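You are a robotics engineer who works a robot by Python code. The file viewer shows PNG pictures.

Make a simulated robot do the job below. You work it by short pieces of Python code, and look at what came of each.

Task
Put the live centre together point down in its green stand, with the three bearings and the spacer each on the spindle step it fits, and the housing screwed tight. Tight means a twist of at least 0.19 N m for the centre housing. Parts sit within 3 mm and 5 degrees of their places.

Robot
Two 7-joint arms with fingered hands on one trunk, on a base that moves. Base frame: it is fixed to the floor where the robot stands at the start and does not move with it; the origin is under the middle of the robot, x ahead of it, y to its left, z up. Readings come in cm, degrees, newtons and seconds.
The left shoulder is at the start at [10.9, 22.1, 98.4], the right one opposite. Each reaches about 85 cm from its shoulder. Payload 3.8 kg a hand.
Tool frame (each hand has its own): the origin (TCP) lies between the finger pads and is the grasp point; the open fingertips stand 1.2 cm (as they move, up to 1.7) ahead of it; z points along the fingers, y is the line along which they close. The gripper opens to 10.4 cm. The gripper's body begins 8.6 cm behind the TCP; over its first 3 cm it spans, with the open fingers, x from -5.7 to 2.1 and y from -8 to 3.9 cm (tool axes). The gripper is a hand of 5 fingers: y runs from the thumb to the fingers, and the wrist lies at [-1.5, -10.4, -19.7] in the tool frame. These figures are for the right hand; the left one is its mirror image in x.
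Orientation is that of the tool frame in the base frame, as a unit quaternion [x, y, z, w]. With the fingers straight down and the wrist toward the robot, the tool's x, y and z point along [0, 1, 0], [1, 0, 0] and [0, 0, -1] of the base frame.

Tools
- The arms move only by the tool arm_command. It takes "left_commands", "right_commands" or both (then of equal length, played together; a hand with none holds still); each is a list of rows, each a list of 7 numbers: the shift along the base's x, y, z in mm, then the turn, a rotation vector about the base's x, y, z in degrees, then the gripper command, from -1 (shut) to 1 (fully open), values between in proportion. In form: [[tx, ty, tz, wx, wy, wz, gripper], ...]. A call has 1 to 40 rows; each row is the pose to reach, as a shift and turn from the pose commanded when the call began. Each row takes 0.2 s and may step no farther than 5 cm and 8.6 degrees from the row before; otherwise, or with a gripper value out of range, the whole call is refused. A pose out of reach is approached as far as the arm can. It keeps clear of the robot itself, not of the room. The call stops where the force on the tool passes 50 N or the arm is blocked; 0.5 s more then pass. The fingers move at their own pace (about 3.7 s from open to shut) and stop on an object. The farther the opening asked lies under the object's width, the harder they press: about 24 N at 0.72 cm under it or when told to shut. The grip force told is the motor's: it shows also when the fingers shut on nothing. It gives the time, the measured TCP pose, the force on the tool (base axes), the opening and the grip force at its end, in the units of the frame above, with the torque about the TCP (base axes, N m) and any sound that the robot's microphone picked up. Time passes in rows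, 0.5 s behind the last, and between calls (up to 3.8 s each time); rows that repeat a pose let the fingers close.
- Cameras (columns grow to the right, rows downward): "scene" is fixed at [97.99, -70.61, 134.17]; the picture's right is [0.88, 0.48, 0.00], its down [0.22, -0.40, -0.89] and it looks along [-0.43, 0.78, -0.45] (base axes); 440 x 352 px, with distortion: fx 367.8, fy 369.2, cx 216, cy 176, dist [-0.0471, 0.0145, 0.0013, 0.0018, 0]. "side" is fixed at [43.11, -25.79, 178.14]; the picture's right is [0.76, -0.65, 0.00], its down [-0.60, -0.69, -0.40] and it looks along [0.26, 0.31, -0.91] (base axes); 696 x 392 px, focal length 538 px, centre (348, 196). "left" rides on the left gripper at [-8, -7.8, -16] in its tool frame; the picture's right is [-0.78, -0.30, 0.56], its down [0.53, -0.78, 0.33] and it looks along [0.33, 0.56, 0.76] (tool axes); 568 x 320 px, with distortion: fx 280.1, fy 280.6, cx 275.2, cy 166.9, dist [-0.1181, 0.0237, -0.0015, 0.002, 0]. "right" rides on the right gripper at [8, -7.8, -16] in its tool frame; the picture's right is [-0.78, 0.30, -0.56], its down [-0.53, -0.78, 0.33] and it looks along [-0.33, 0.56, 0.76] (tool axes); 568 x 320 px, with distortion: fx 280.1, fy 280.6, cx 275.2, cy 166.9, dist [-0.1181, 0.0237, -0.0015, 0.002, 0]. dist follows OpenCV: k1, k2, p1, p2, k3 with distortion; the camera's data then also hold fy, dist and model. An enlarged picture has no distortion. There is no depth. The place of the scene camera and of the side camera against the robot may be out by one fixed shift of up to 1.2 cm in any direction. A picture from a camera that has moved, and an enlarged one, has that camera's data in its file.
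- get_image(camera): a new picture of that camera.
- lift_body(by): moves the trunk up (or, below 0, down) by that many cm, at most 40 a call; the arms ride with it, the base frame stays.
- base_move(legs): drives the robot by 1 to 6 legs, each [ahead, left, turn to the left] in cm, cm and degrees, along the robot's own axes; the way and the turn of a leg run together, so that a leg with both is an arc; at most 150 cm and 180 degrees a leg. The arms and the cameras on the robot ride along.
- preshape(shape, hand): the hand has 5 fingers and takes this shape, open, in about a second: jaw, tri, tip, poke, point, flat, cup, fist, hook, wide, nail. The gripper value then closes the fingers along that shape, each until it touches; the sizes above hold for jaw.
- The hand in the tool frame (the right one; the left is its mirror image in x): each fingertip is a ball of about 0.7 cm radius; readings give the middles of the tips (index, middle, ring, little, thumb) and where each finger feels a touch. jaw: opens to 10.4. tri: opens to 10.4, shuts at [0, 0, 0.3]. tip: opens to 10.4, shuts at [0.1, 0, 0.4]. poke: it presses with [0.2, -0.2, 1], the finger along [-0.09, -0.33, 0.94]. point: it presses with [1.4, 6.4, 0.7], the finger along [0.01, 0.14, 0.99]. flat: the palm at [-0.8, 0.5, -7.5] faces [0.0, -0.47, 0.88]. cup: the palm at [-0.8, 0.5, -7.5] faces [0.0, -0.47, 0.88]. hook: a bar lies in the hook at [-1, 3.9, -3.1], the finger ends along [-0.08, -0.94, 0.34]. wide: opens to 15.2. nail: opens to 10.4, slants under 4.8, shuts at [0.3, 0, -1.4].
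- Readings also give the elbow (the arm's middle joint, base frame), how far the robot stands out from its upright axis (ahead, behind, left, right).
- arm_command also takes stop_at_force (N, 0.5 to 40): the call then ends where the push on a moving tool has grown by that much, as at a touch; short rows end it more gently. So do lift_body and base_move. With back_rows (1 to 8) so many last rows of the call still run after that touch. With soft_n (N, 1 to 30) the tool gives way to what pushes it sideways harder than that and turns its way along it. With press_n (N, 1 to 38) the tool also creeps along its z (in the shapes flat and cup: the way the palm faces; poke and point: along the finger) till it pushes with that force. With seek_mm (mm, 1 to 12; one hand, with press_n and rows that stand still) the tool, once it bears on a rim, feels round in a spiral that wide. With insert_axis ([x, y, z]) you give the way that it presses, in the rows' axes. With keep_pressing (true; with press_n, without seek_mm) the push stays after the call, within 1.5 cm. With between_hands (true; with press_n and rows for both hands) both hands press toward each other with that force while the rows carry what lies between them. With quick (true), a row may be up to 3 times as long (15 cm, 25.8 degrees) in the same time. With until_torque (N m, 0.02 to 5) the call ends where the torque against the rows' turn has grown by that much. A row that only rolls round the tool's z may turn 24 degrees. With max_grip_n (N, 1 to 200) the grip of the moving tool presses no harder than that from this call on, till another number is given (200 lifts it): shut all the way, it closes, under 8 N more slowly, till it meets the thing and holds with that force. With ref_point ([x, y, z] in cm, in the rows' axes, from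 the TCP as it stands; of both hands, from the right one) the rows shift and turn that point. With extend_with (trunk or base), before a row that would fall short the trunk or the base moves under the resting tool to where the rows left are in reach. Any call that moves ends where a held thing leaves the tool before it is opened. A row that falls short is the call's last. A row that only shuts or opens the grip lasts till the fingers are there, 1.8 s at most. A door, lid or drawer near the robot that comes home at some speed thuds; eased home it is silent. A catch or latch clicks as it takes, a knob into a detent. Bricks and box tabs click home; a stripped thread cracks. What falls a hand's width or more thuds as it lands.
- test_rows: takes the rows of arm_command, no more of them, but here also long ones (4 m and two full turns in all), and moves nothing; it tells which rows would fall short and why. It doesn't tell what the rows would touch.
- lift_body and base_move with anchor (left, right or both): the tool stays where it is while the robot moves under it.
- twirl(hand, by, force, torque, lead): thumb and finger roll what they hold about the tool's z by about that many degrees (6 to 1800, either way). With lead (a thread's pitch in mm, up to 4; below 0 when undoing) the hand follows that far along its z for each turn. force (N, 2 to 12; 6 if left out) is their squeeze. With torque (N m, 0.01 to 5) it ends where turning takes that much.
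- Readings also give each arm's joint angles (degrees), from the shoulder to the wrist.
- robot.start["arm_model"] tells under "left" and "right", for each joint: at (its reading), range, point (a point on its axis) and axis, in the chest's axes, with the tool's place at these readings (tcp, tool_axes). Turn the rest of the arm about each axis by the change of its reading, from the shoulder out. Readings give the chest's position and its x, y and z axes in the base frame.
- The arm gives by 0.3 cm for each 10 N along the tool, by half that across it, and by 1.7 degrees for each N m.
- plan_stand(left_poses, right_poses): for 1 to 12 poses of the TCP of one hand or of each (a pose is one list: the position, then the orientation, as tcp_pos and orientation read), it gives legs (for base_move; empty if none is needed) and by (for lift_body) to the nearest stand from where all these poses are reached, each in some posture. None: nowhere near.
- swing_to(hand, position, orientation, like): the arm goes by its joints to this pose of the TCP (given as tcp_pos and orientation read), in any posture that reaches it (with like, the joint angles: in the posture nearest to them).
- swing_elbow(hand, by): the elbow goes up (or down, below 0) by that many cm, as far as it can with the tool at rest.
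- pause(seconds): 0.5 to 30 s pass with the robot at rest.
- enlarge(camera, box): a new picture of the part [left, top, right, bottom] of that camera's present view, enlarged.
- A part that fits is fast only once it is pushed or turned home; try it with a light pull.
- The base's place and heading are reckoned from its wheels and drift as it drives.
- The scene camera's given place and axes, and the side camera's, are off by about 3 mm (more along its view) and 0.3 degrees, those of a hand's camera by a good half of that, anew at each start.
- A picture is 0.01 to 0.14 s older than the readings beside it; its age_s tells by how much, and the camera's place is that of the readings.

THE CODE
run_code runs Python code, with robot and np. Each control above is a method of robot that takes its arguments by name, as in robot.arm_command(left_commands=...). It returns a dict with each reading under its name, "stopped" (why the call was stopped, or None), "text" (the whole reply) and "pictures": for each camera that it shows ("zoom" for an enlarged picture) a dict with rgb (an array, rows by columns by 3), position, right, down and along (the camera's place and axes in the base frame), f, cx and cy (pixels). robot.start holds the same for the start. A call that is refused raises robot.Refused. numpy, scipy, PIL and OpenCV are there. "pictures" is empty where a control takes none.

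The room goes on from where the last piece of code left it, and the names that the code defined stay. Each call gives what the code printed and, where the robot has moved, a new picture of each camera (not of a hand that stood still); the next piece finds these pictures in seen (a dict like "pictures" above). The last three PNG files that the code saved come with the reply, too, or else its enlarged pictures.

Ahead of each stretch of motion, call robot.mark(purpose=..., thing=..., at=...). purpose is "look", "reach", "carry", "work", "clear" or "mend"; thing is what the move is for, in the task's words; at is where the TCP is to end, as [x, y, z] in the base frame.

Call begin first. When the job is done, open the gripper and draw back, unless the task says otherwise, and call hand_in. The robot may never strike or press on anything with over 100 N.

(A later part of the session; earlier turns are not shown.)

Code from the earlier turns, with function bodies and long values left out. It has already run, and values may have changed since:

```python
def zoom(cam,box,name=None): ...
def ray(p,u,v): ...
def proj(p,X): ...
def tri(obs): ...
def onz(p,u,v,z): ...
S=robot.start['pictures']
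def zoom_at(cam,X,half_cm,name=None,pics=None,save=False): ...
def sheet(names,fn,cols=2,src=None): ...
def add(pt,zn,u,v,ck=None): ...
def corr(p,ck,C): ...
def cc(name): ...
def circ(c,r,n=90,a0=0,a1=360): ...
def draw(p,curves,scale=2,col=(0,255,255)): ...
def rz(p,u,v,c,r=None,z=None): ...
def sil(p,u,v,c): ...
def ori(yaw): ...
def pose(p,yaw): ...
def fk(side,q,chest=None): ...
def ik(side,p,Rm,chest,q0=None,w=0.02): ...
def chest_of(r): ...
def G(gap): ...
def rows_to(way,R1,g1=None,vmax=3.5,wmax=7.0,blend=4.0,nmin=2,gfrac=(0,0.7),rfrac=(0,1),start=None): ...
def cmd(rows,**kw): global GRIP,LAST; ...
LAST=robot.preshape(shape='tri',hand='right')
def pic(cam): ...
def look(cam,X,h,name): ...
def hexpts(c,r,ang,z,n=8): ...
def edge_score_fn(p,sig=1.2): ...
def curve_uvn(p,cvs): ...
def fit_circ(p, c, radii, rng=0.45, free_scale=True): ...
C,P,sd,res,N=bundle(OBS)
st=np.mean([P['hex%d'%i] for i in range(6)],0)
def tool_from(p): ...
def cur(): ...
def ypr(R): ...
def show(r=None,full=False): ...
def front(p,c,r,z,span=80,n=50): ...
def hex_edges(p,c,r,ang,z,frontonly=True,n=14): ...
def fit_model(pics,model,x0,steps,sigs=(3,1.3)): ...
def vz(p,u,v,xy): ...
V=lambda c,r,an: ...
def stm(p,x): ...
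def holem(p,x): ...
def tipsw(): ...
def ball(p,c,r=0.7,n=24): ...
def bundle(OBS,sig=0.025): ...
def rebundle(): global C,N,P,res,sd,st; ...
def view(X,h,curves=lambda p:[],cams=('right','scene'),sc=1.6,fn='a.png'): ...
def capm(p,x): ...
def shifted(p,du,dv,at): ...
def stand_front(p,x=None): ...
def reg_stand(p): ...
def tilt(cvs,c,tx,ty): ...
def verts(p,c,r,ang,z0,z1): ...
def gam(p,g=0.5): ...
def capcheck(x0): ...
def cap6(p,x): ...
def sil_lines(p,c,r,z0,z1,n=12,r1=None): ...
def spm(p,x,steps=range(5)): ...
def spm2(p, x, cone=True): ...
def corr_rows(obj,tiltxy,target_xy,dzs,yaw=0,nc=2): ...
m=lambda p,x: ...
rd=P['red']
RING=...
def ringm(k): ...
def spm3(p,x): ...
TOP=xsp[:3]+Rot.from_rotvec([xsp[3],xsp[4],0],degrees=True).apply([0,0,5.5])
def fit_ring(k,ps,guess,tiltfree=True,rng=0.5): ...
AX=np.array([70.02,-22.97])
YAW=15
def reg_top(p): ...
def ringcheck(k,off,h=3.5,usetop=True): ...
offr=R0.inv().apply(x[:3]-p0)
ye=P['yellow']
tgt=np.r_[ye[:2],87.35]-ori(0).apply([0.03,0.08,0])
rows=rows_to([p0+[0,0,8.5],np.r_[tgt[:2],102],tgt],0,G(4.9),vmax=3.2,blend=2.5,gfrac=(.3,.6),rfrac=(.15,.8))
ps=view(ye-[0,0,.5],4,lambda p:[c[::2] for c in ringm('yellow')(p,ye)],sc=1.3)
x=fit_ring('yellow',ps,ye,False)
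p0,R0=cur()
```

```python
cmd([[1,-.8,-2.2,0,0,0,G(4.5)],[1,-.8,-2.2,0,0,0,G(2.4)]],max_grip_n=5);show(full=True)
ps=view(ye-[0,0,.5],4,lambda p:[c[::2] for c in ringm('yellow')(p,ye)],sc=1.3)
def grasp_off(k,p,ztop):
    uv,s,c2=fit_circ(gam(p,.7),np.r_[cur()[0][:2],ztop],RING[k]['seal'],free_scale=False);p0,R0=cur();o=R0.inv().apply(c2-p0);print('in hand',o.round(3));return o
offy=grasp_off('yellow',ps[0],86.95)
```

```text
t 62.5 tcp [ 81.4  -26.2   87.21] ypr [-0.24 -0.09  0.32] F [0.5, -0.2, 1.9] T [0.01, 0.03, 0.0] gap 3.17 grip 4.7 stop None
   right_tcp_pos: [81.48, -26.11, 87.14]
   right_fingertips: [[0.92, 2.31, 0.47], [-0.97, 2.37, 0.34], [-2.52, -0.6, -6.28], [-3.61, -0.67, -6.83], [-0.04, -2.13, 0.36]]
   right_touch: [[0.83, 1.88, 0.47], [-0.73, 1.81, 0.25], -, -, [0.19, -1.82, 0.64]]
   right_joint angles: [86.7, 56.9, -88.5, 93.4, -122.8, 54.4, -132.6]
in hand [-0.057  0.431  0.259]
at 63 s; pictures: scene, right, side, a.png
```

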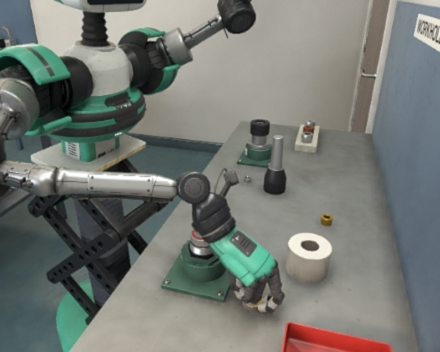

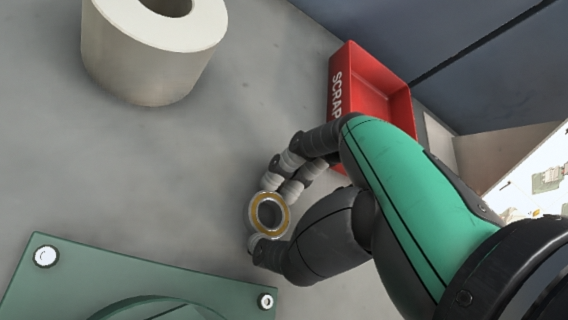

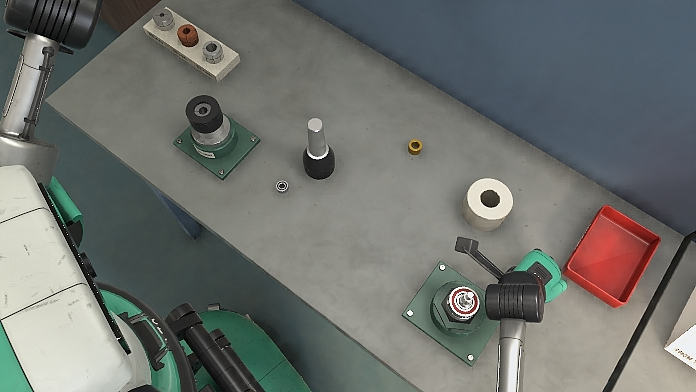

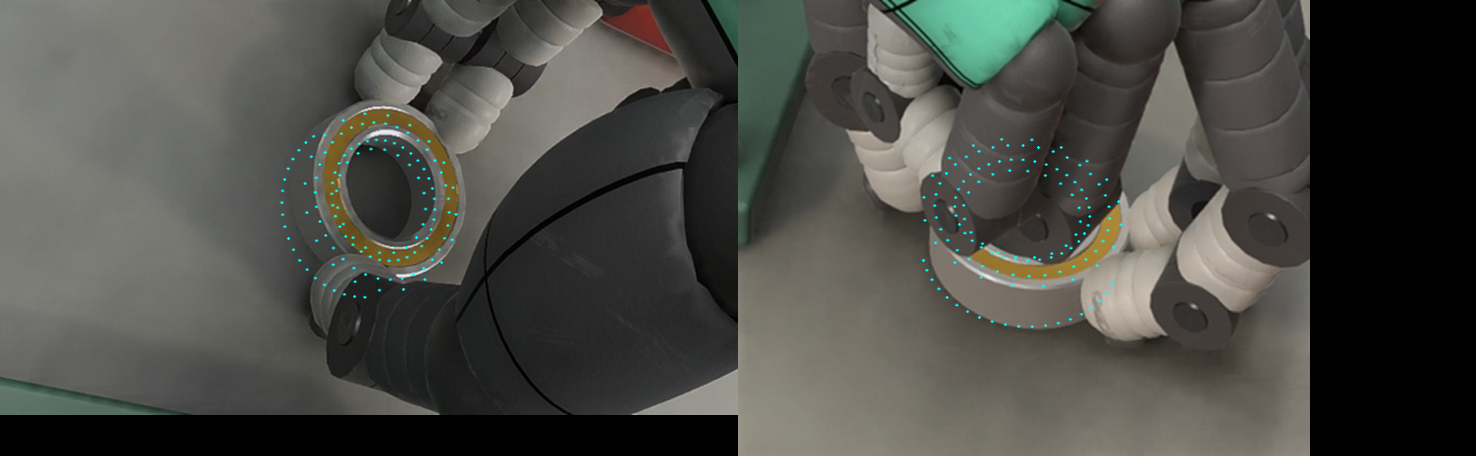

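```python
offy=grasp_off('yellow',ps[0],87.08)
p0,R0=cur();tgt=np.r_[AX,98.9]-ori(YAW).apply(offy)
robot.mark(purpose="carry",thing="yellow bearing",at=[float(tgt[0]),float(tgt[1]),95.9])
cmd(rows_to([p0+[0,0,14.5],np.r_[tgt[:2],103.0],tgt],YAW,vmax=3.0,blend=2.8),max_grip_n=6);show(full=True)
x,pp=ringcheck('yellow',offy,h=3.2)
```

```text
in hand [-0.012  0.328  0.129]
t 65.7 tcp [ 69.56 -23.21  98.62] ypr [15.27  0.29 -0.05] F [-0.5, 0.2, -1.0] T [0.03, 0.02, 0.01] gap 3.15 grip 5.5 stop None
   right_tcp_pos: [69.7, -23.05, 98.85]
   right_fingertips: [[0.92, 2.31, 0.47], [-0.97, 2.37, 0.34], [-2.5, -0.43, -6.48], [-3.72, -0.69, -6.99], [-0.04, -2.13, 0.36]]
   right_touch: [[0.81, 1.8, 0.5], [-0.78, 1.75, 0.33], -, -, [0.1, -1.47, 0.32]]
   right_joint angles: [96.8, 74.1, -82.1, 121.7, -107.6, 65.3, -143.8]
reg shift [0.091 0.094 0.017]
top reg [0.054 0.022 0.026]
ring [ 70.01 -23.    98.53] [0.04 0.04] [ 70.023 -22.972  98.556   1.604  -0.856]
off axis [ 0.003 -0.002]
at 66 s; pictures: scene, right, side, a.png
```

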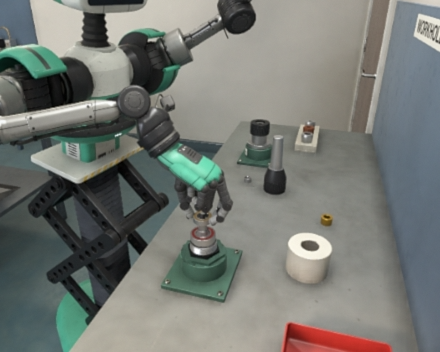

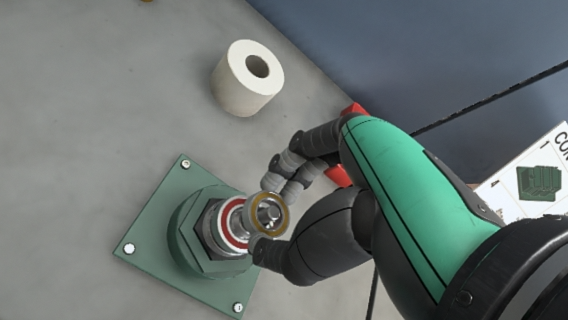

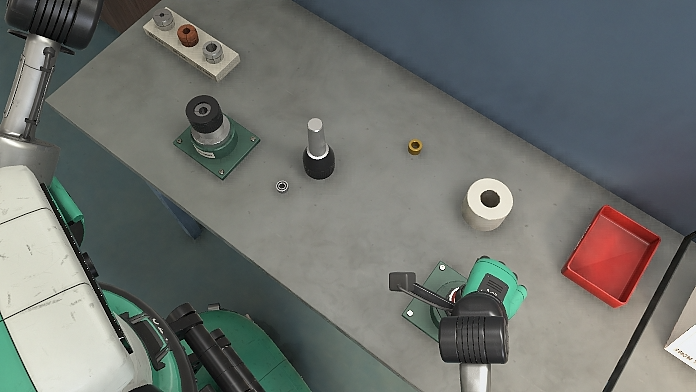

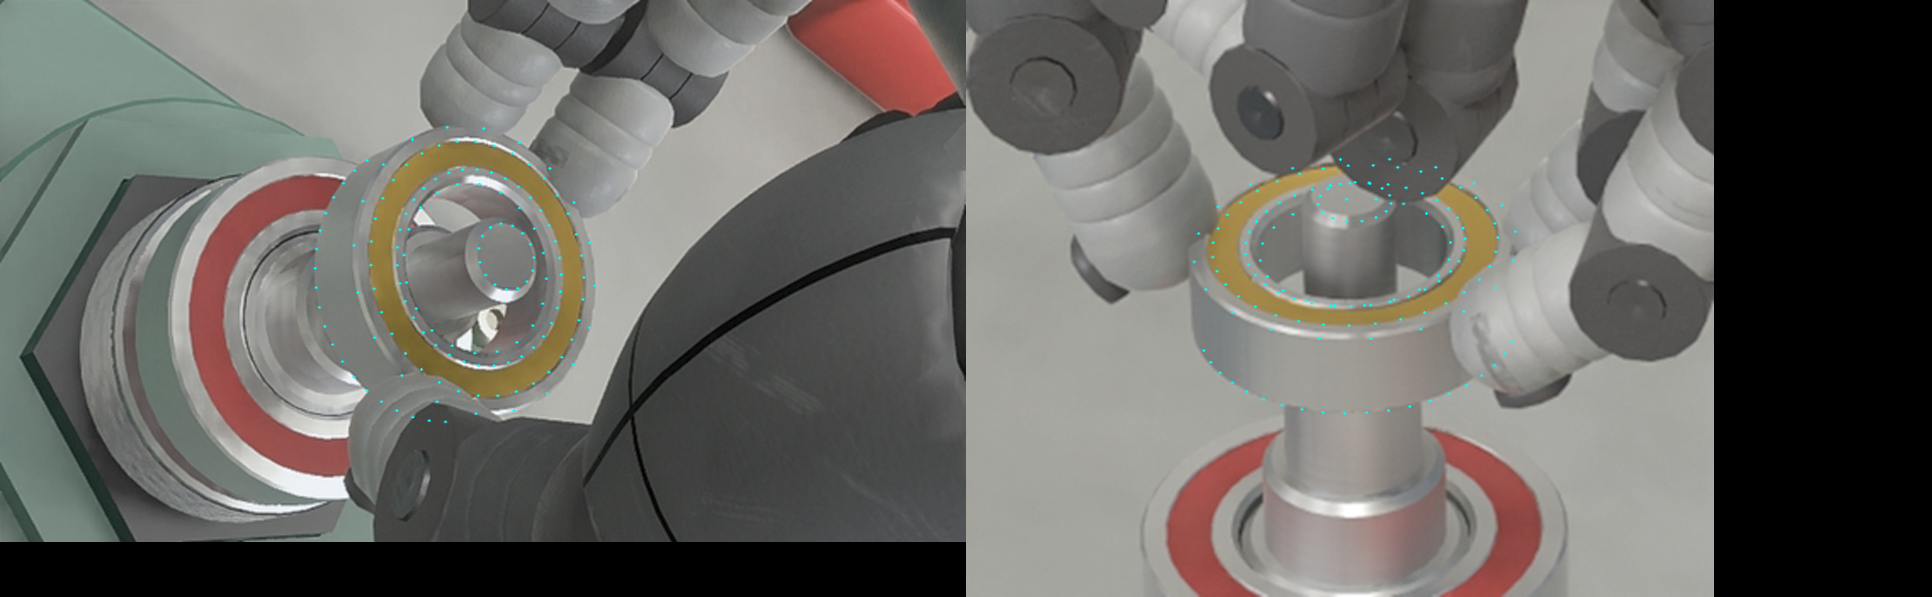

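```python
p0,R0=cur();offy=R0.inv().apply(x[:3]-[.145,.116,.04]-p0)
rows=corr_rows(x[:3],x[3:]*0.4,[69.99,-22.99],[-.3,-.7,-1.1,-1.45,-1.65,-1.8,-1.95,-2.15,-2.4,-2.6,-2.8,-2.97])
cmd(rows,stop_at_force=3);show(full=True)
x,pp=ringcheck('yellow',offy,h=4,usetop=False)
```

```text
shift [-0.033 -0.018  0.005] turn [-0.64  0.34  0.  ]
t 68.4 tcp [ 69.58 -23.12  95.92] ypr [15.23  0.57 -0.65] F [-0.9, 0.5, 0.6] T [-0.03, -0.02, 0.0] gap 3.15 grip 6.1 stop None
   right_tcp_pos: [69.71, -23.23, 95.96]
   right_fingertips: [[0.92, 2.31, 0.47], [-0.97, 2.37, 0.34], [-2.5, -0.43, -6.48], [-3.72, -0.69, -6.99], [0.04, -2.12, 0.3]]
   right_touch: [[0.77, 1.82, 0.41], [-0.67, 1.78, 0.35], -, -, [0.2, -1.51, 0.33]]
   right_joint angles: [93.9, 74.0, -83.8, 122.0, -111.5, 62.8, -142.5]
reg shift [ 0.039 -0.003  0.019]
ring [ 69.97 -22.99  95.74] [0.01 0.01] [ 69.974 -22.979  95.759   0.357  -0.915]
off axis [-0.046 -0.009]
at 68 s; pictures: scene, right, side, a.png
```

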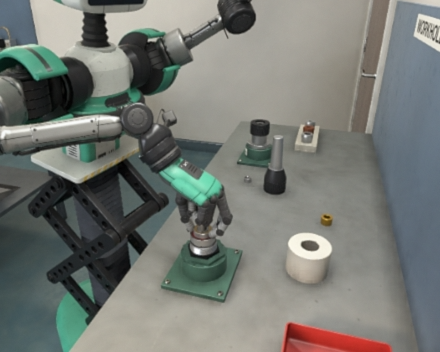

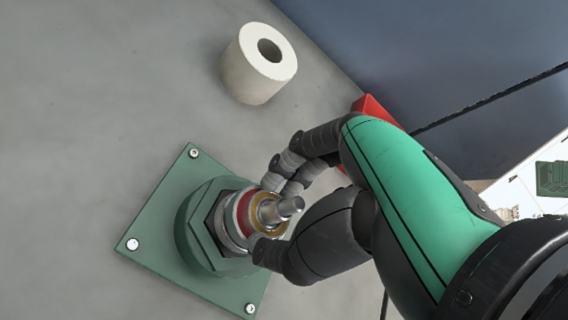

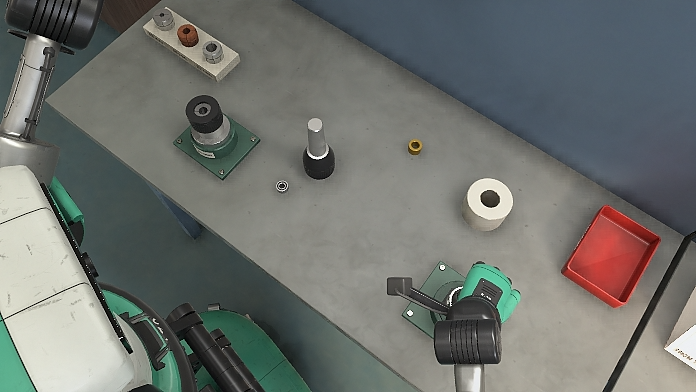

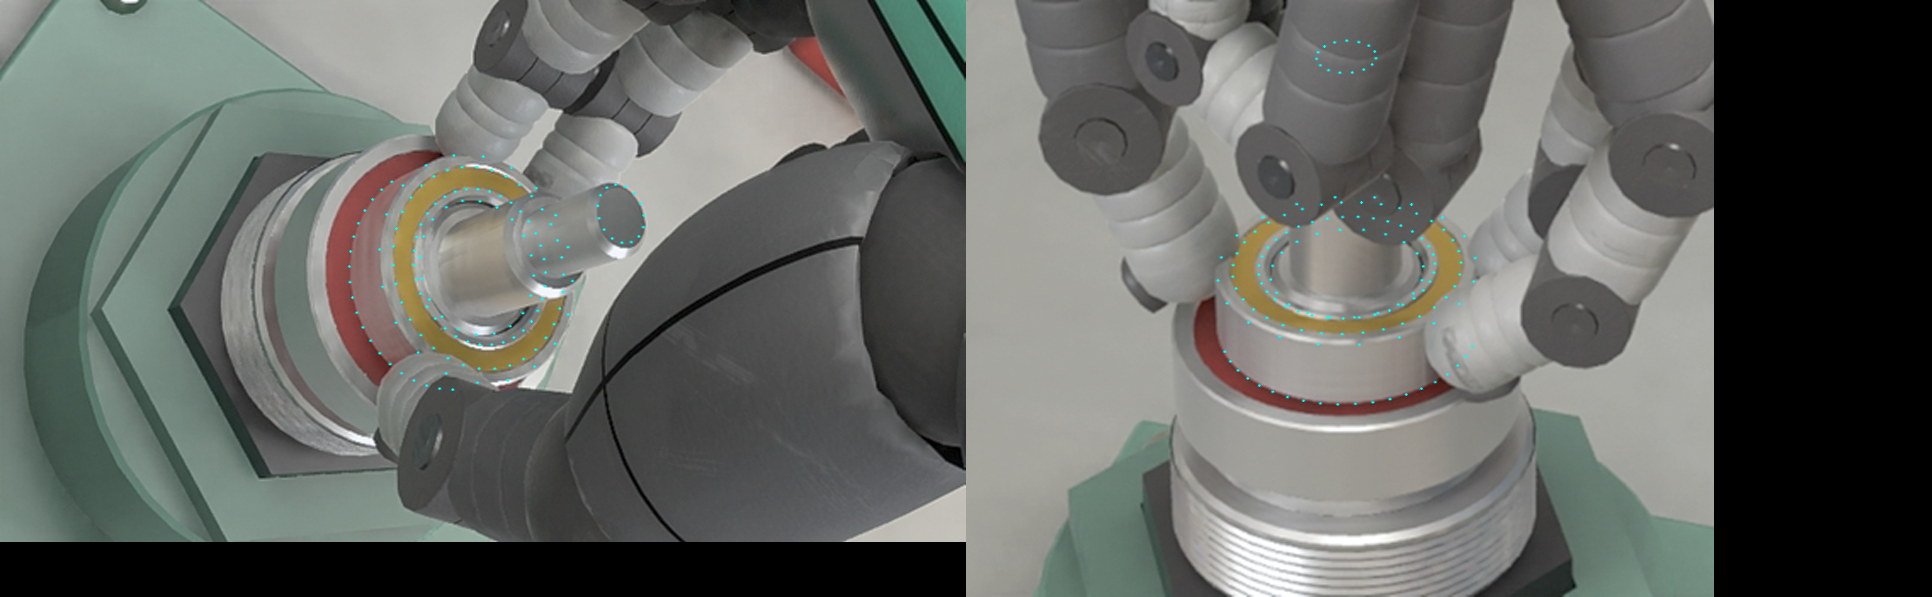

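```python
robot.mark(purpose="clear",thing="yellow bearing",at=[69.6,-23.1,102.0])
cmd([[0,0,0,0,0,0,G(4.5)]]);show()
sa=P['spacer'];tgt=np.r_[sa[:2],87.6]
p0,R0=cur()
rows=rows_to([p0+[0,0,7.5],np.r_[tgt[:2],97],tgt],YAW,G(4.5),vmax=3.6,blend=3.5,rfrac=(.1,.8))
robot.mark(purpose="reach",thing="spacer",at=[float(v) for v in tgt])
cmd(rows);show()
ps=view(sa-[0,0,.5],4,lambda p:[c[::2] for c in ringm('spacer')(p,sa)],sc=1.2)
x=fit_ring('spacer',ps,sa,False,rng=.3);p0,R0=cur();print(R0.inv().apply(x-p0))
def stackcheck(ks,steps):
    global TOP
    pf=[look(c,np.r_[AX,96.3],4.0,'g') for c in('side','scene')]
    m=lambda p,x:spm(p,np.r_[x,0,0],steps)
    TOP=fit_model(pf,m,TOP,[.03,.03,.03]);print('TOP',TOP)
    zt={'red':-4.3,'yellow':-3.3,'spacer':-1.5,'small':-.3}
    sheet([draw(p,[c[::2] for c in m(p,TOP)]+[front(p,TOP,RING[k]['R'],TOP[2]+zt[k]-.05,85,20) for k in ks],1.3) for p in pf],'b.png')
stackcheck(['red','yellow'],(0,1))
```

```text
t 70.0 tcp [ 69.6  -23.14  95.91] ypr [15.23  0.59 -0.65] F [0.7, -0.2, -0.7] T [0.0, 0.0, -0.01] gap 4.48 grip 0.2 stop None
t 74.1 tcp [86.79  4.55 87.46] ypr [14.99  0.11 -0.25] F [-0.2, 0.3, -0.6] T [0.0, 0.02, -0.01] gap 4.54 grip 0.2 stop None
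ring [86.75  4.52 87.85] [0.03 0.03] [86.719  4.534 87.866]
[ 0.00141995 -0.07524032 -0.40686655]
TOP [ 69.94565257 -22.96882342  99.11659209]
at 74 s; pictures: scene, right, side, a.png, b.png
```

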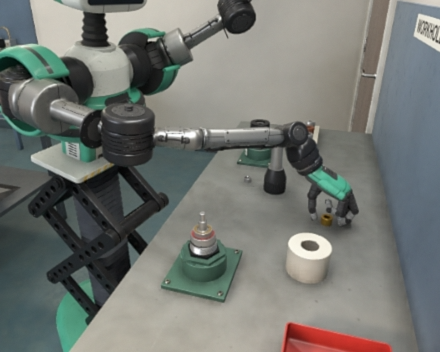

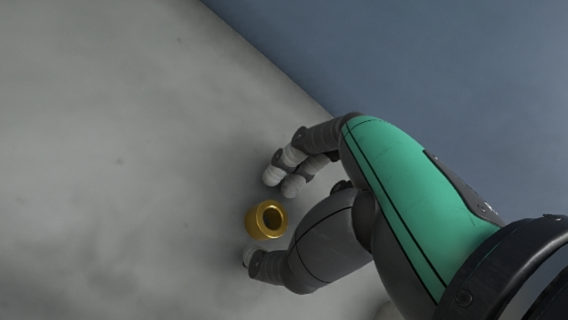

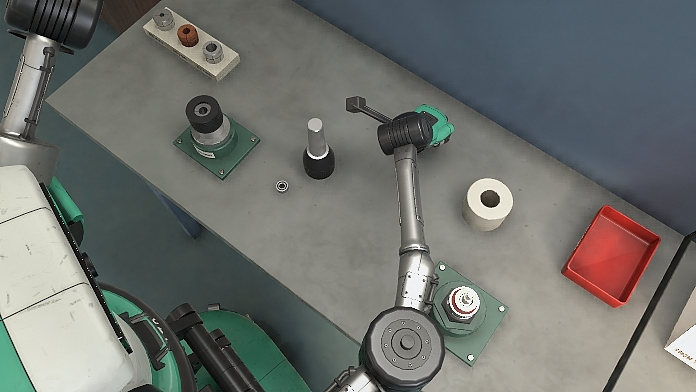

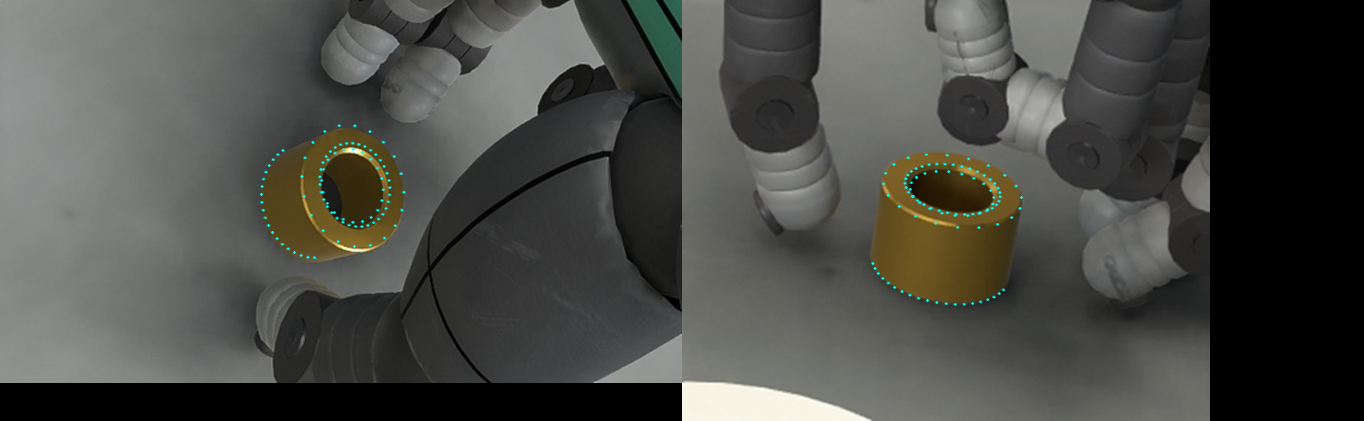

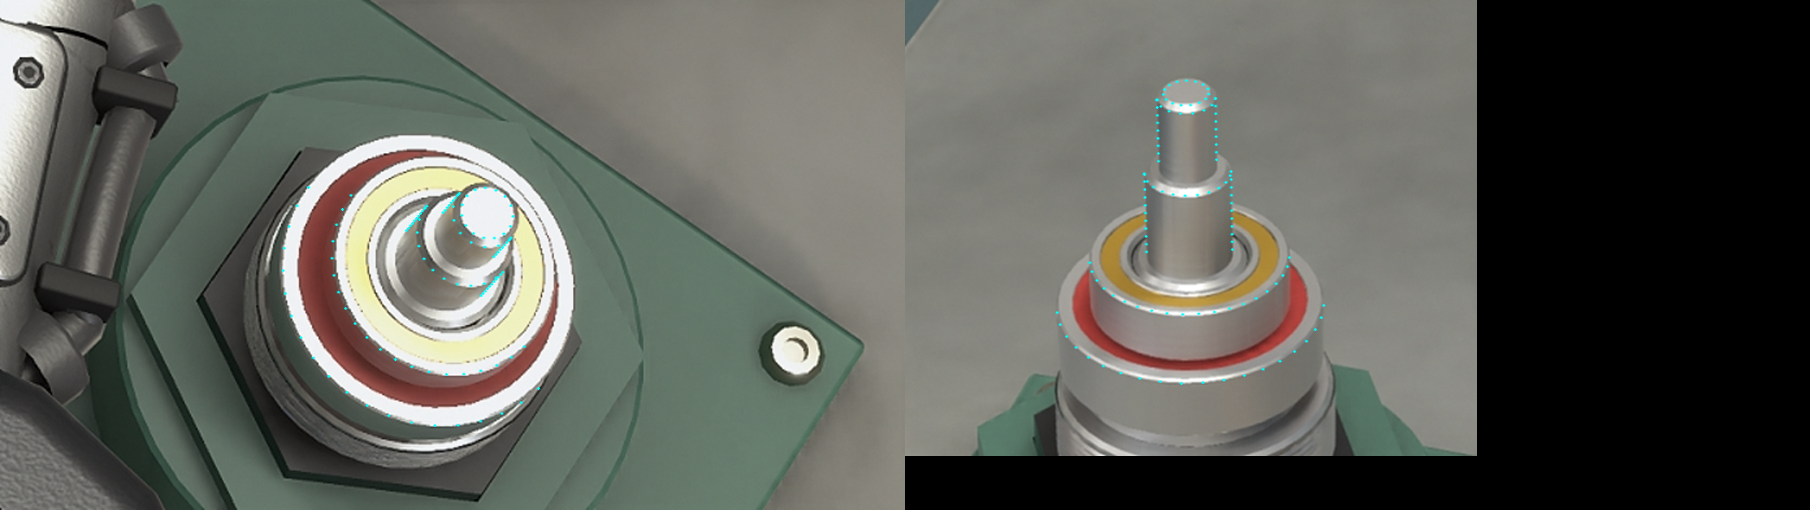

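```python
AX=TOP[:2].copy()
cmd([[0,0,0,0,0,0,G(1.3)]],max_grip_n=5);show(full=True)
assert LAST['right_gripper_force']>3
ps=[look(c,sa-[0,0,.5],4,'g') for c in('right','scene')]
x=fit_ring('spacer',ps,sa,True,rng=.5);p0,R0=cur();offp=R0.inv().apply(x[:3]-p0);print(offp)
assert np.abs(x[3:]).max()<6 and np.abs(offp[:2]).max()<.6
tgt=np.r_[AX,TOP[2]+0.6+1.8]-ori(YAW).apply(offp)
robot.mark(purpose="carry",thing="spacer",at=[float(tgt[0]),float(tgt[1]),97.2])
cmd(rows_to([p0+[0,0,11],np.r_[tgt[:2],104.5],tgt],YAW,vmax=3.2,blend=3.0),max_grip_n=6);show(full=True)
x,pp=ringcheck('spacer',offp,h=4,usetop=False)
```

```text
t 75.2 tcp [86.8   4.56 87.47] ypr [14.99  0.12 -0.24] F [0.6, -0.7, 0.0] T [0.0, 0.01, -0.02] gap 2.41 grip 4.9 stop None
   right_tcp_pos: [86.81, 4.61, 87.58]
   right_mean force: [-0.02, -0.04, 0.05]
   right_fingertips: [[0.9, 1.75, 0.47], [-0.87, 1.65, 0.32], [-2.56, -0.7, -6.03], [-3.63, -0.72, -6.63], [0.01, -1.83, 0.13]]
   right_touch: [[0.63, 1.2, 0.32], [-0.53, 1.32, 0.33], -, -, [0.06, -1.11, 0.24]]
   right_joint angles: [90.4, 7.1, -91.4, 57.2, -120.3, 55.5, -135.1]
ring [87.09  4.62 87.89] [0.04 0.04] [87.069  4.629 87.903 -1.067  1.81 ]
[-0.00634119  0.27923184 -0.43749873]
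t 79.8 tcp [ 69.82 -22.97 101.15] ypr [14.85 -0.05  0.38] F [-0.1, -0.6, 0.1] T [0.02, 0.03, -0.01] gap 2.22 grip 5.9 stop None
   right_tcp_pos: [69.71, -23.08, 101.1]
   right_fingertips: [[0.89, 1.71, 0.38], [-0.87, 1.65, 0.32], [-2.46, -0.51, -6.44], [-3.66, -0.57, -6.94], [0.01, -1.65, 0.2]]
   right_touch: [[0.55, 1.2, 0.43], [-0.62, 1.34, 0.34], -, -, [0.03, -1.02, 0.3]]
   right_joint angles: [98.7, 73.5, -80.2, 121.0, -105.0, 67.9, -144.1]
reg shift [-0.135 -0.039 -0.042]
ring [ 69.97 -22.98 101.46] [0.01 0.01] [ 69.952 -22.976 101.457  -0.513   0.639]
off axis [ 0.006 -0.008]
at 80 s; pictures: scene, right, side, a.png
```

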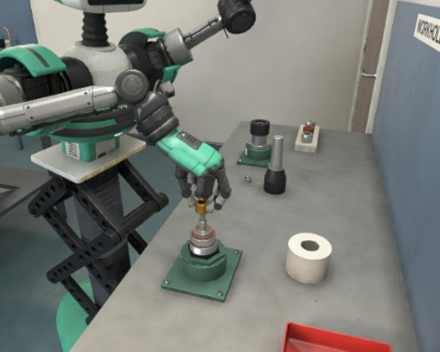

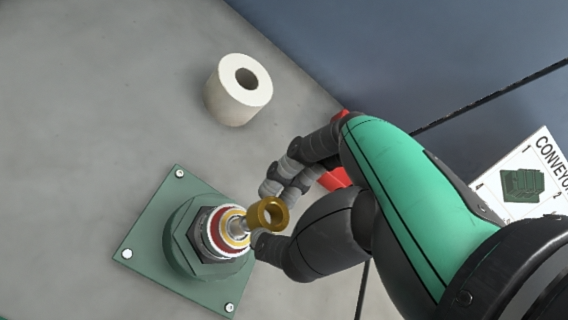

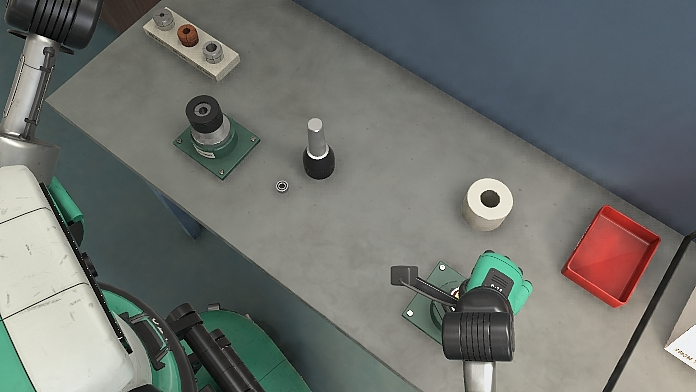

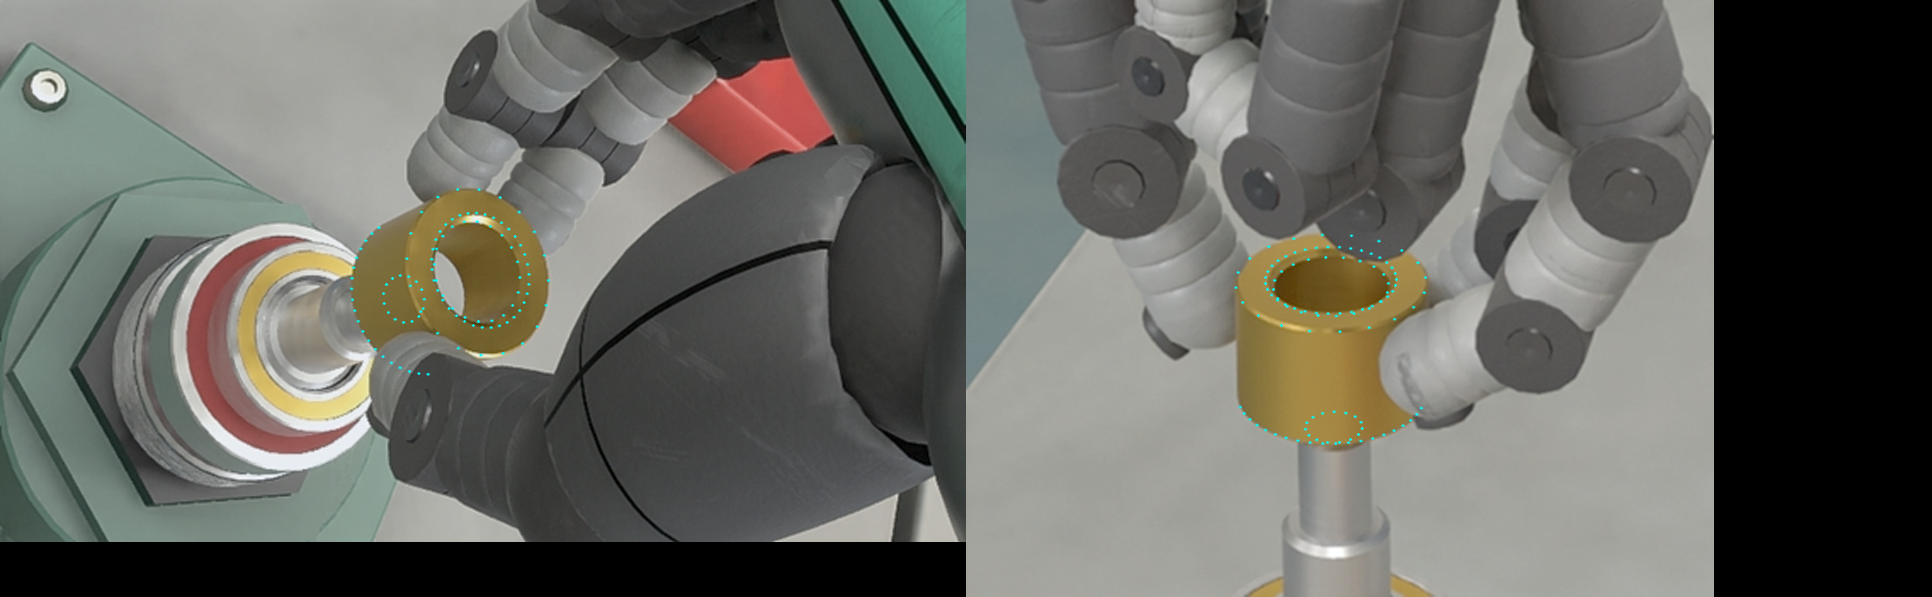

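```python
rows=corr_rows(x[:3],x[3:]*0,AX,[-.35,-.8,-1.3,-1.7,-1.95,-2.1,-2.25,-2.5,-2.9,-3.3,-3.6,-3.85,-4.02])
cmd(rows,stop_at_force=3);show(full=True)
x,pp=ringcheck('spacer',offp,h=4,usetop=False)
```

```text
shift [-0.006  0.008  0.   ] turn [ 0. -0.  0.]
t 83.2 tcp [ 69.77 -22.93  97.19] ypr [14.8  -0.08  0.38] F [0.0, 0.1, 1.6] T [0.01, -0.04, 0.02] gap 2.17 grip 6.0 stop stopped in row 13 (right hand): the force on the tool changed by as much as was asked; the commanded pose now lies on the row's line, as far along as the tool got
   right_tcp_pos: [69.65, -22.9, 97.26]
   right_fingertips: [[0.88, 1.56, 0.27], [-0.87, 1.65, 0.32], [-2.46, -0.51, -6.44], [-3.66, -0.57, -6.94], [-0.02, -1.77, 0.18]]
   right_touch: [[0.6, 1.07, 0.23], [-0.61, 1.16, 0.35], -, -, [-0.02, -1.23, 0.18]]
   right_joint angles: [94.3, 74.3, -82.4, 122.1, -110.0, 63.3, -142.4]
   stopped in row 13 (right hand): the force on the tool changed by as much as was asked; the commanded pose now lies on the row's line, as far along as the tool got
reg shift [-0.084 -0.065 -0.021]
ring [ 69.91 -22.97  97.59] [0.02 0.02] [ 69.914 -22.957  97.555  -1.069  -0.587]
off axis [-0.031  0.012]
at 83 s; pictures: scene, right, side, a.png
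```

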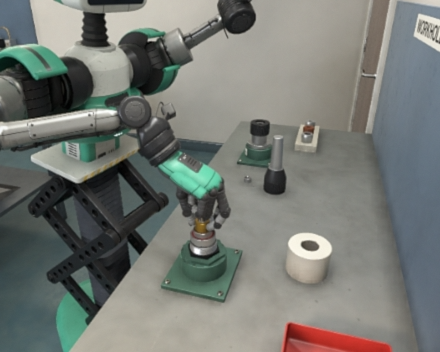

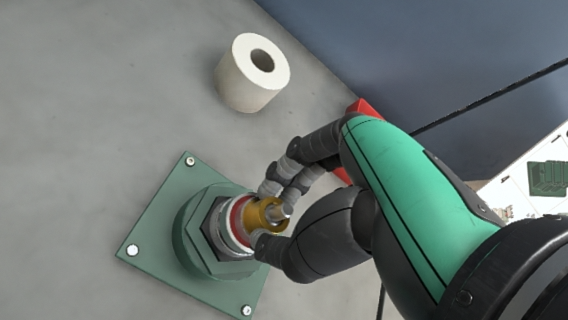

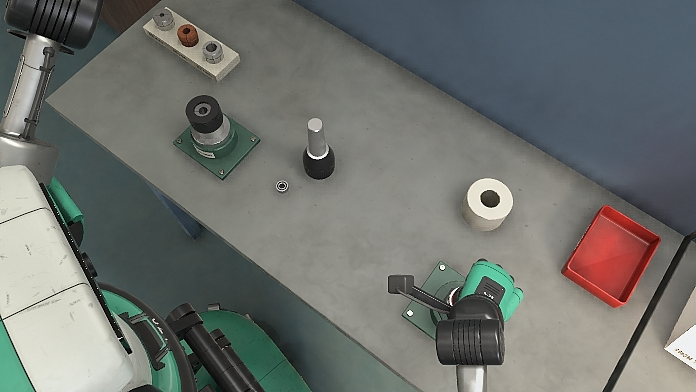

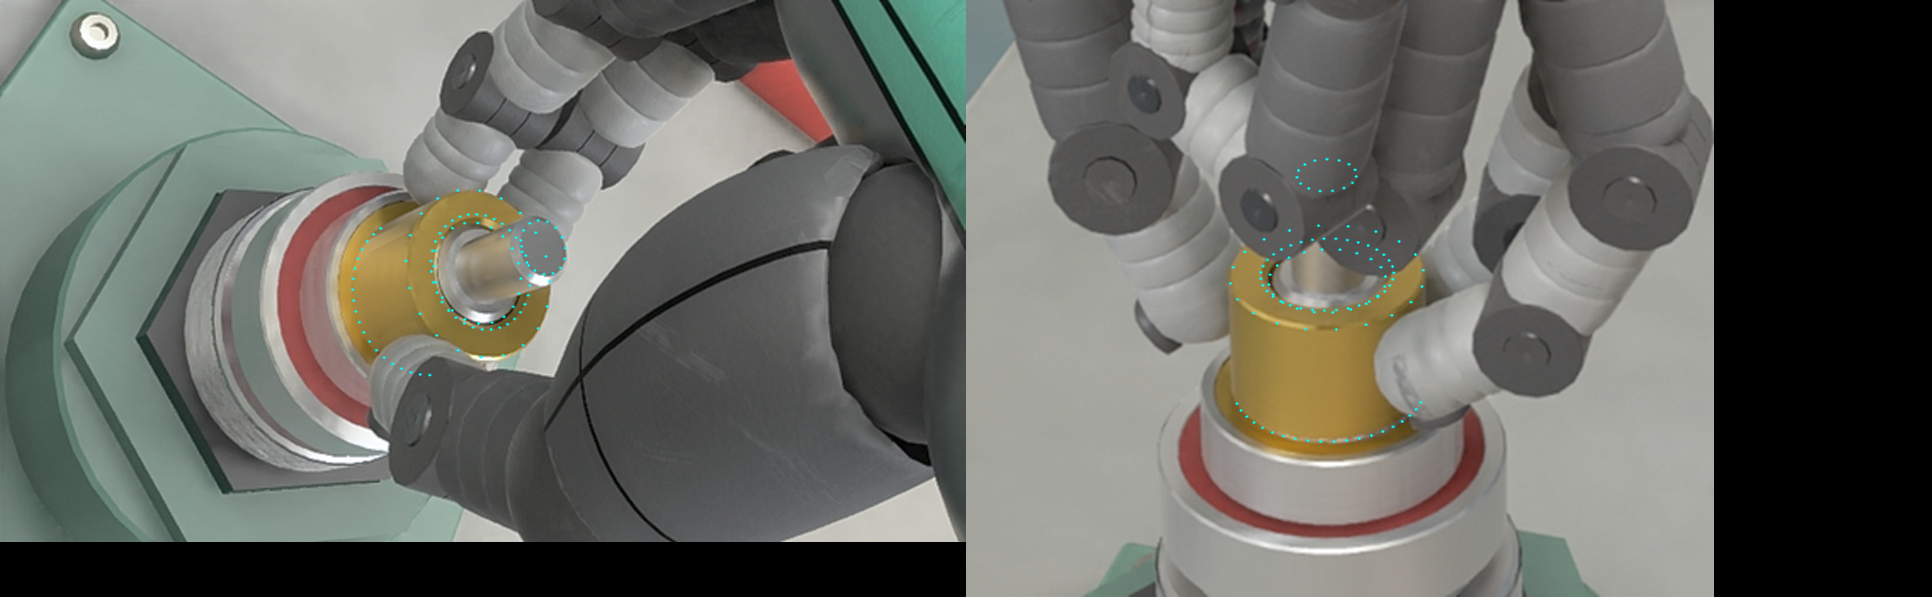

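```python
print(tri([(corr(S['side'],'side',C),203,109),(corr(S['scene'],'scene',C),260,123)]))
print([onz(corr(S['side'],'side',C),u,v,86.8).round(1) for u,v in[(173,141),(222,179),(260,140)]])
sm=P['small'];ch=chest_of(LAST)
for yw in(-45,-55,-65):
  for z in(87.25,95):
    q,e,pts=ik('right',np.r_[sm[:2],z],ori(yw).as_matrix(),ch,LAST['right_joint angles'])
    print(yw,z,q.round(0),round(e,2),pts[3].round(0),pts[5].round(1),ori(yw).inv().apply(P['hous']-sm).round(1))
p0,R0=cur();tgt=np.r_[sm[:2],87.3]
rows=rows_to([p0+[0,0,6],np.r_[tgt[0]-1,tgt[1]-4,96],np.r_[tgt[:2],91.5],tgt],-55,G(3.8),vmax=3.6,blend=3.0,rfrac=(.05,.65))
print(robot.test_rows(right_commands=rows)['text'])
```

```text
(array([58.59134448, 30.86453416, 98.01151549]), array([0.07, 0.07]))
[array([52.1, 36.5, 86.8]), array([54.5, 23.5, 86.8]), array([65.1, 25.6, 86.8])]
-45 87.25 [ 104.  -18. -109.   76. -103.   99.  -41.] 0.0 [ 52. -10. 117.] [ 53.7  21.1 107. ] [  5.2   6.5 -14. ]
-45 95 [ 118.  -18. -107.   78.  -91.   99.  -44.] 0.0 [ 51. -11. 123.] [ 53.7  21.1 114.7] [  5.2   6.5 -14. ]
-55 87.25 [ 103.  -21. -109.   69.  -99.  103.  -36.] 0.0 [ 51.  -9. 116.] [ 54.9  22.5 107. ] [  6.3   5.5 -14. ]
-55 95 [ 117.  -21. -108.   72.  -87.  103.  -38.] 0.0 [ 50.  -9. 123.] [ 54.9  22.5 114.7] [  6.3   5.5 -14. ]
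-65 87.25 [  97.  -23. -104.   63. -102.  109.  -31.] 0.01 [ 51.  -8. 114.] [ 56.4  23.6 107. ] [  7.1   4.3 -14. ]
-65 95 [ 113.  -23. -106.   65.  -87.  109.  -33.] 0.01 [ 50.  -8. 121.] [ 56.4  23.6 114.7] [  7.1   4.3 -14. ]
every row is in reach
right fingertips at the last pose, as now bent (base frame): [[63.8, 13.9, 87.1], [62.4, 12.8, 87.1], [59.8, 13.7, 93.9], [58.8, 13.0, 94.4], [61.1, 16.2, 87.2]]
at 83 s; pictures: scene, side
```

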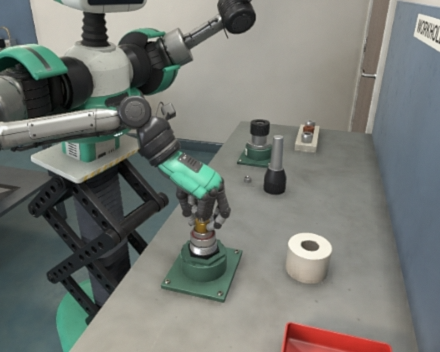

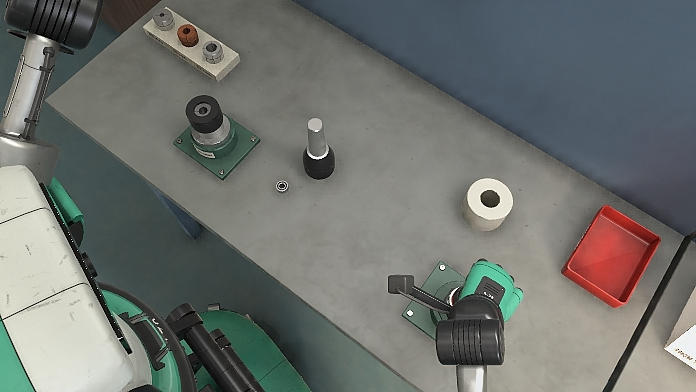

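```python
robot.mark(purpose="clear",thing="spacer",at=[69.7,-23.0,102.0])
cmd([[0,0,0,0,0,0,G(3.7)]]);show()
p0,R0=cur();tgt=np.r_[sm[:2],87.35]
rows=rows_to([p0+[0,0,6],np.r_[tgt[0]-1,tgt[1]-4,96],np.r_[tgt[:2],91.5],tgt],-55,G(3.7),vmax=3.6,blend=3.0,rfrac=(.05,.65))
robot.mark(purpose="reach",thing="small bearing",at=[float(v) for v in tgt])
cmd(rows);show(full=True)
ps=view(sm-[0,0,.5],4,lambda p:[c[::2] for c in ringm('small')(p,sm)],sc=1.2)
o=grasp_off('small',ps[0],87.27)
stackcheck(['red','yellow','spacer'],(0,))
```

```text
t 84.8 tcp [ 69.71 -22.97  97.16] ypr [14.81 -0.06  0.39] F [-0.8, -0.2, 0.4] T [0.0, 0.02, 0.02] gap 3.81 grip 0.1 stop None
t 89.8 tcp [62.27 14.67 87.56] ypr [-55.01  -0.01  -0.24] F [0.2, -0.8, -0.7] T [-0.03, 0.02, 0.0] gap 3.82 grip 0.1 stop None
   right_tcp_pos: [62.14, 14.69, 87.57]
   right_fingertips: [[0.87, 2.56, 0.42], [-0.89, 2.52, 0.47], [-2.49, -0.69, -5.5], [-3.6, -0.76, -6.16], [0.03, -2.66, 0.25]]
   right_joint angles: [91.9, -18.6, -97.9, 69.8, -115.5, 112.3, -38.9]
in hand [-0.185  0.001  0.295]
TOP [ 69.94234485 -22.9680025   99.13872326]
at 90 s; pictures: scene, right, side, a.png, b.png
```

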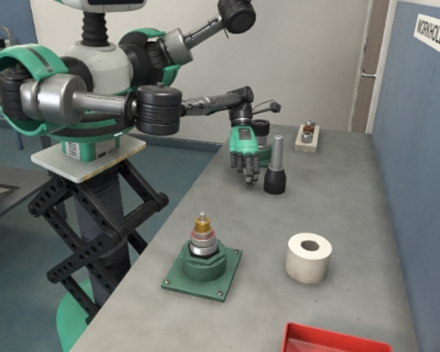

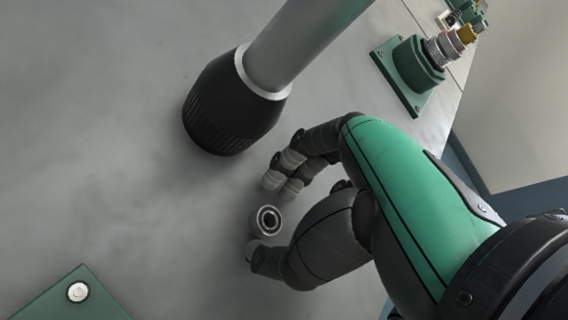

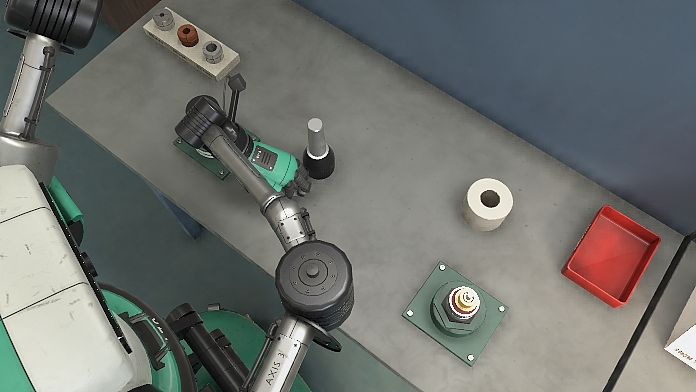

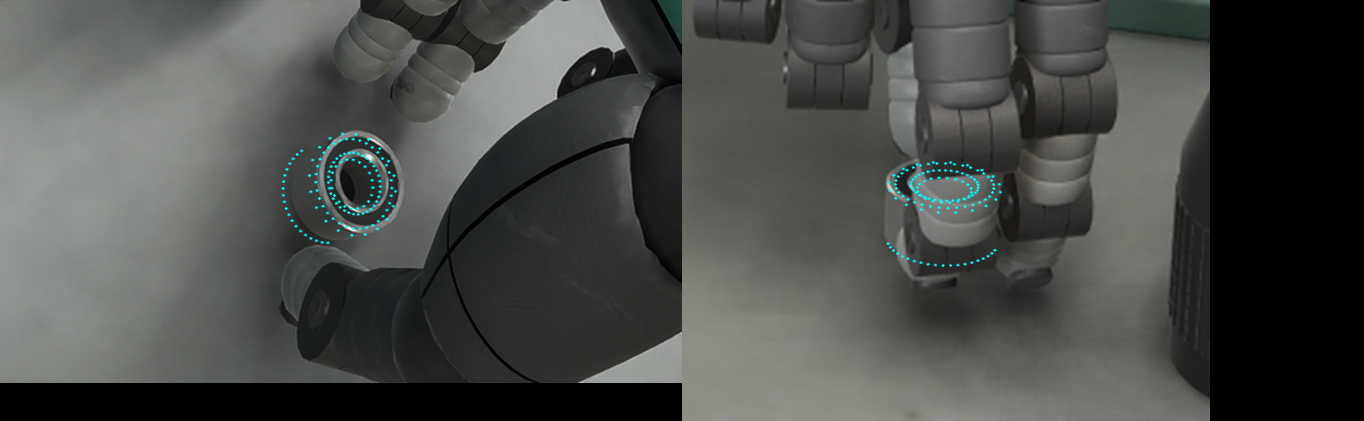

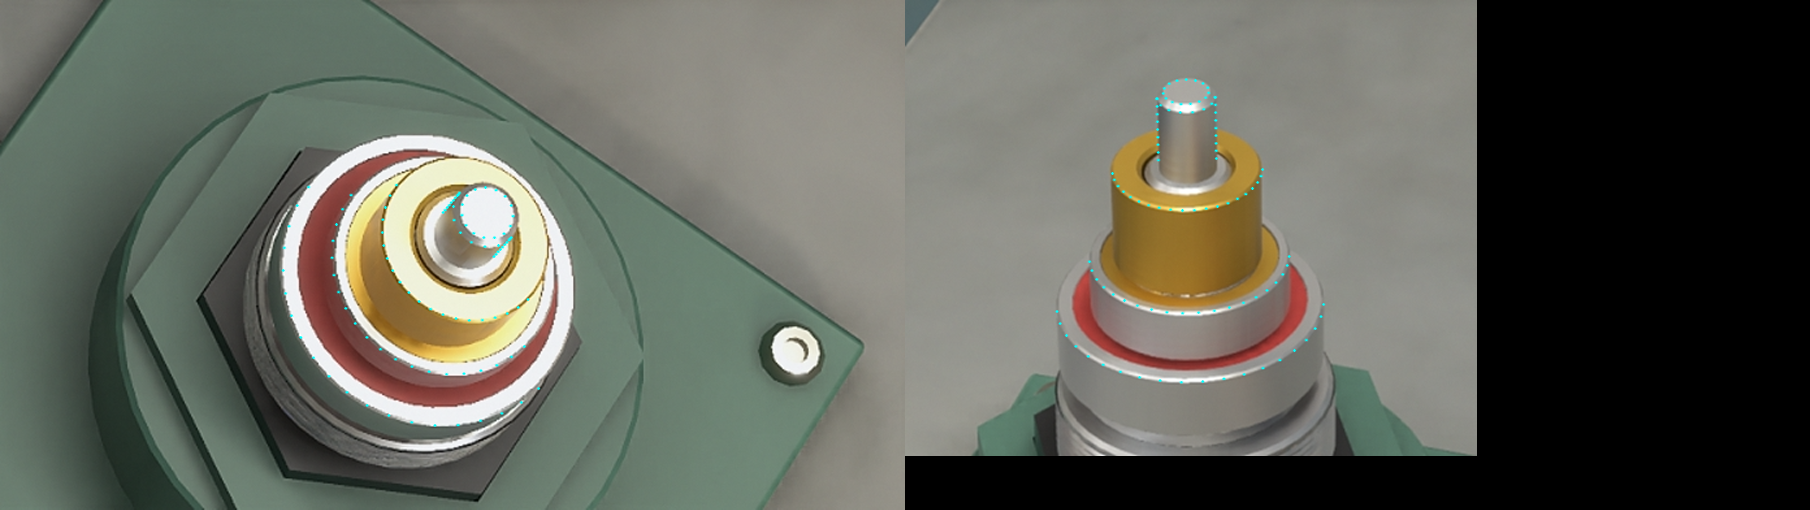

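```python
p0,R0=cur();d=R0.apply([-.09,-.05,.25])*10
cmd([[*map(float,d),0,0,0,G(3.3)],[*map(float,d),0,0,0,G(0.9)]],max_grip_n=5);show(full=True)
ps=view(sm-[0,0,.5],3,lambda p:[c[::2] for c in ringm('small')(p,sm)],sc=1.2)
offm=grasp_off('small',ps[0],87.3)
```

```text
t 91.3 tcp [62.09 14.62 87.27] ypr [-55.08  -0.05  -0.28] F [-0.1, -0.7, -0.6] T [0.01, -0.04, 0.0] gap 1.85 grip 3.8 stop None
   right_tcp_pos: [62.17, 14.64, 87.27]
   right_fingertips: [[0.86, 1.52, 0.4], [-0.88, 1.52, 0.31], [-2.48, -0.71, -6.02], [-3.7, -0.69, -6.6], [0.01, -1.65, 0.23]]
   right_touch: [[0.54, 1.14, 0.31], [-0.44, 0.96, 0.24], -, -, [0.07, -0.86, 0.32]]
   right_joint angles: [91.7, -18.7, -98.2, 69.8, -115.5, 112.2, -38.6]
in hand [ 0.053  0.269 -0.034]
at 91 s; pictures: scene, right, side, a.png
```

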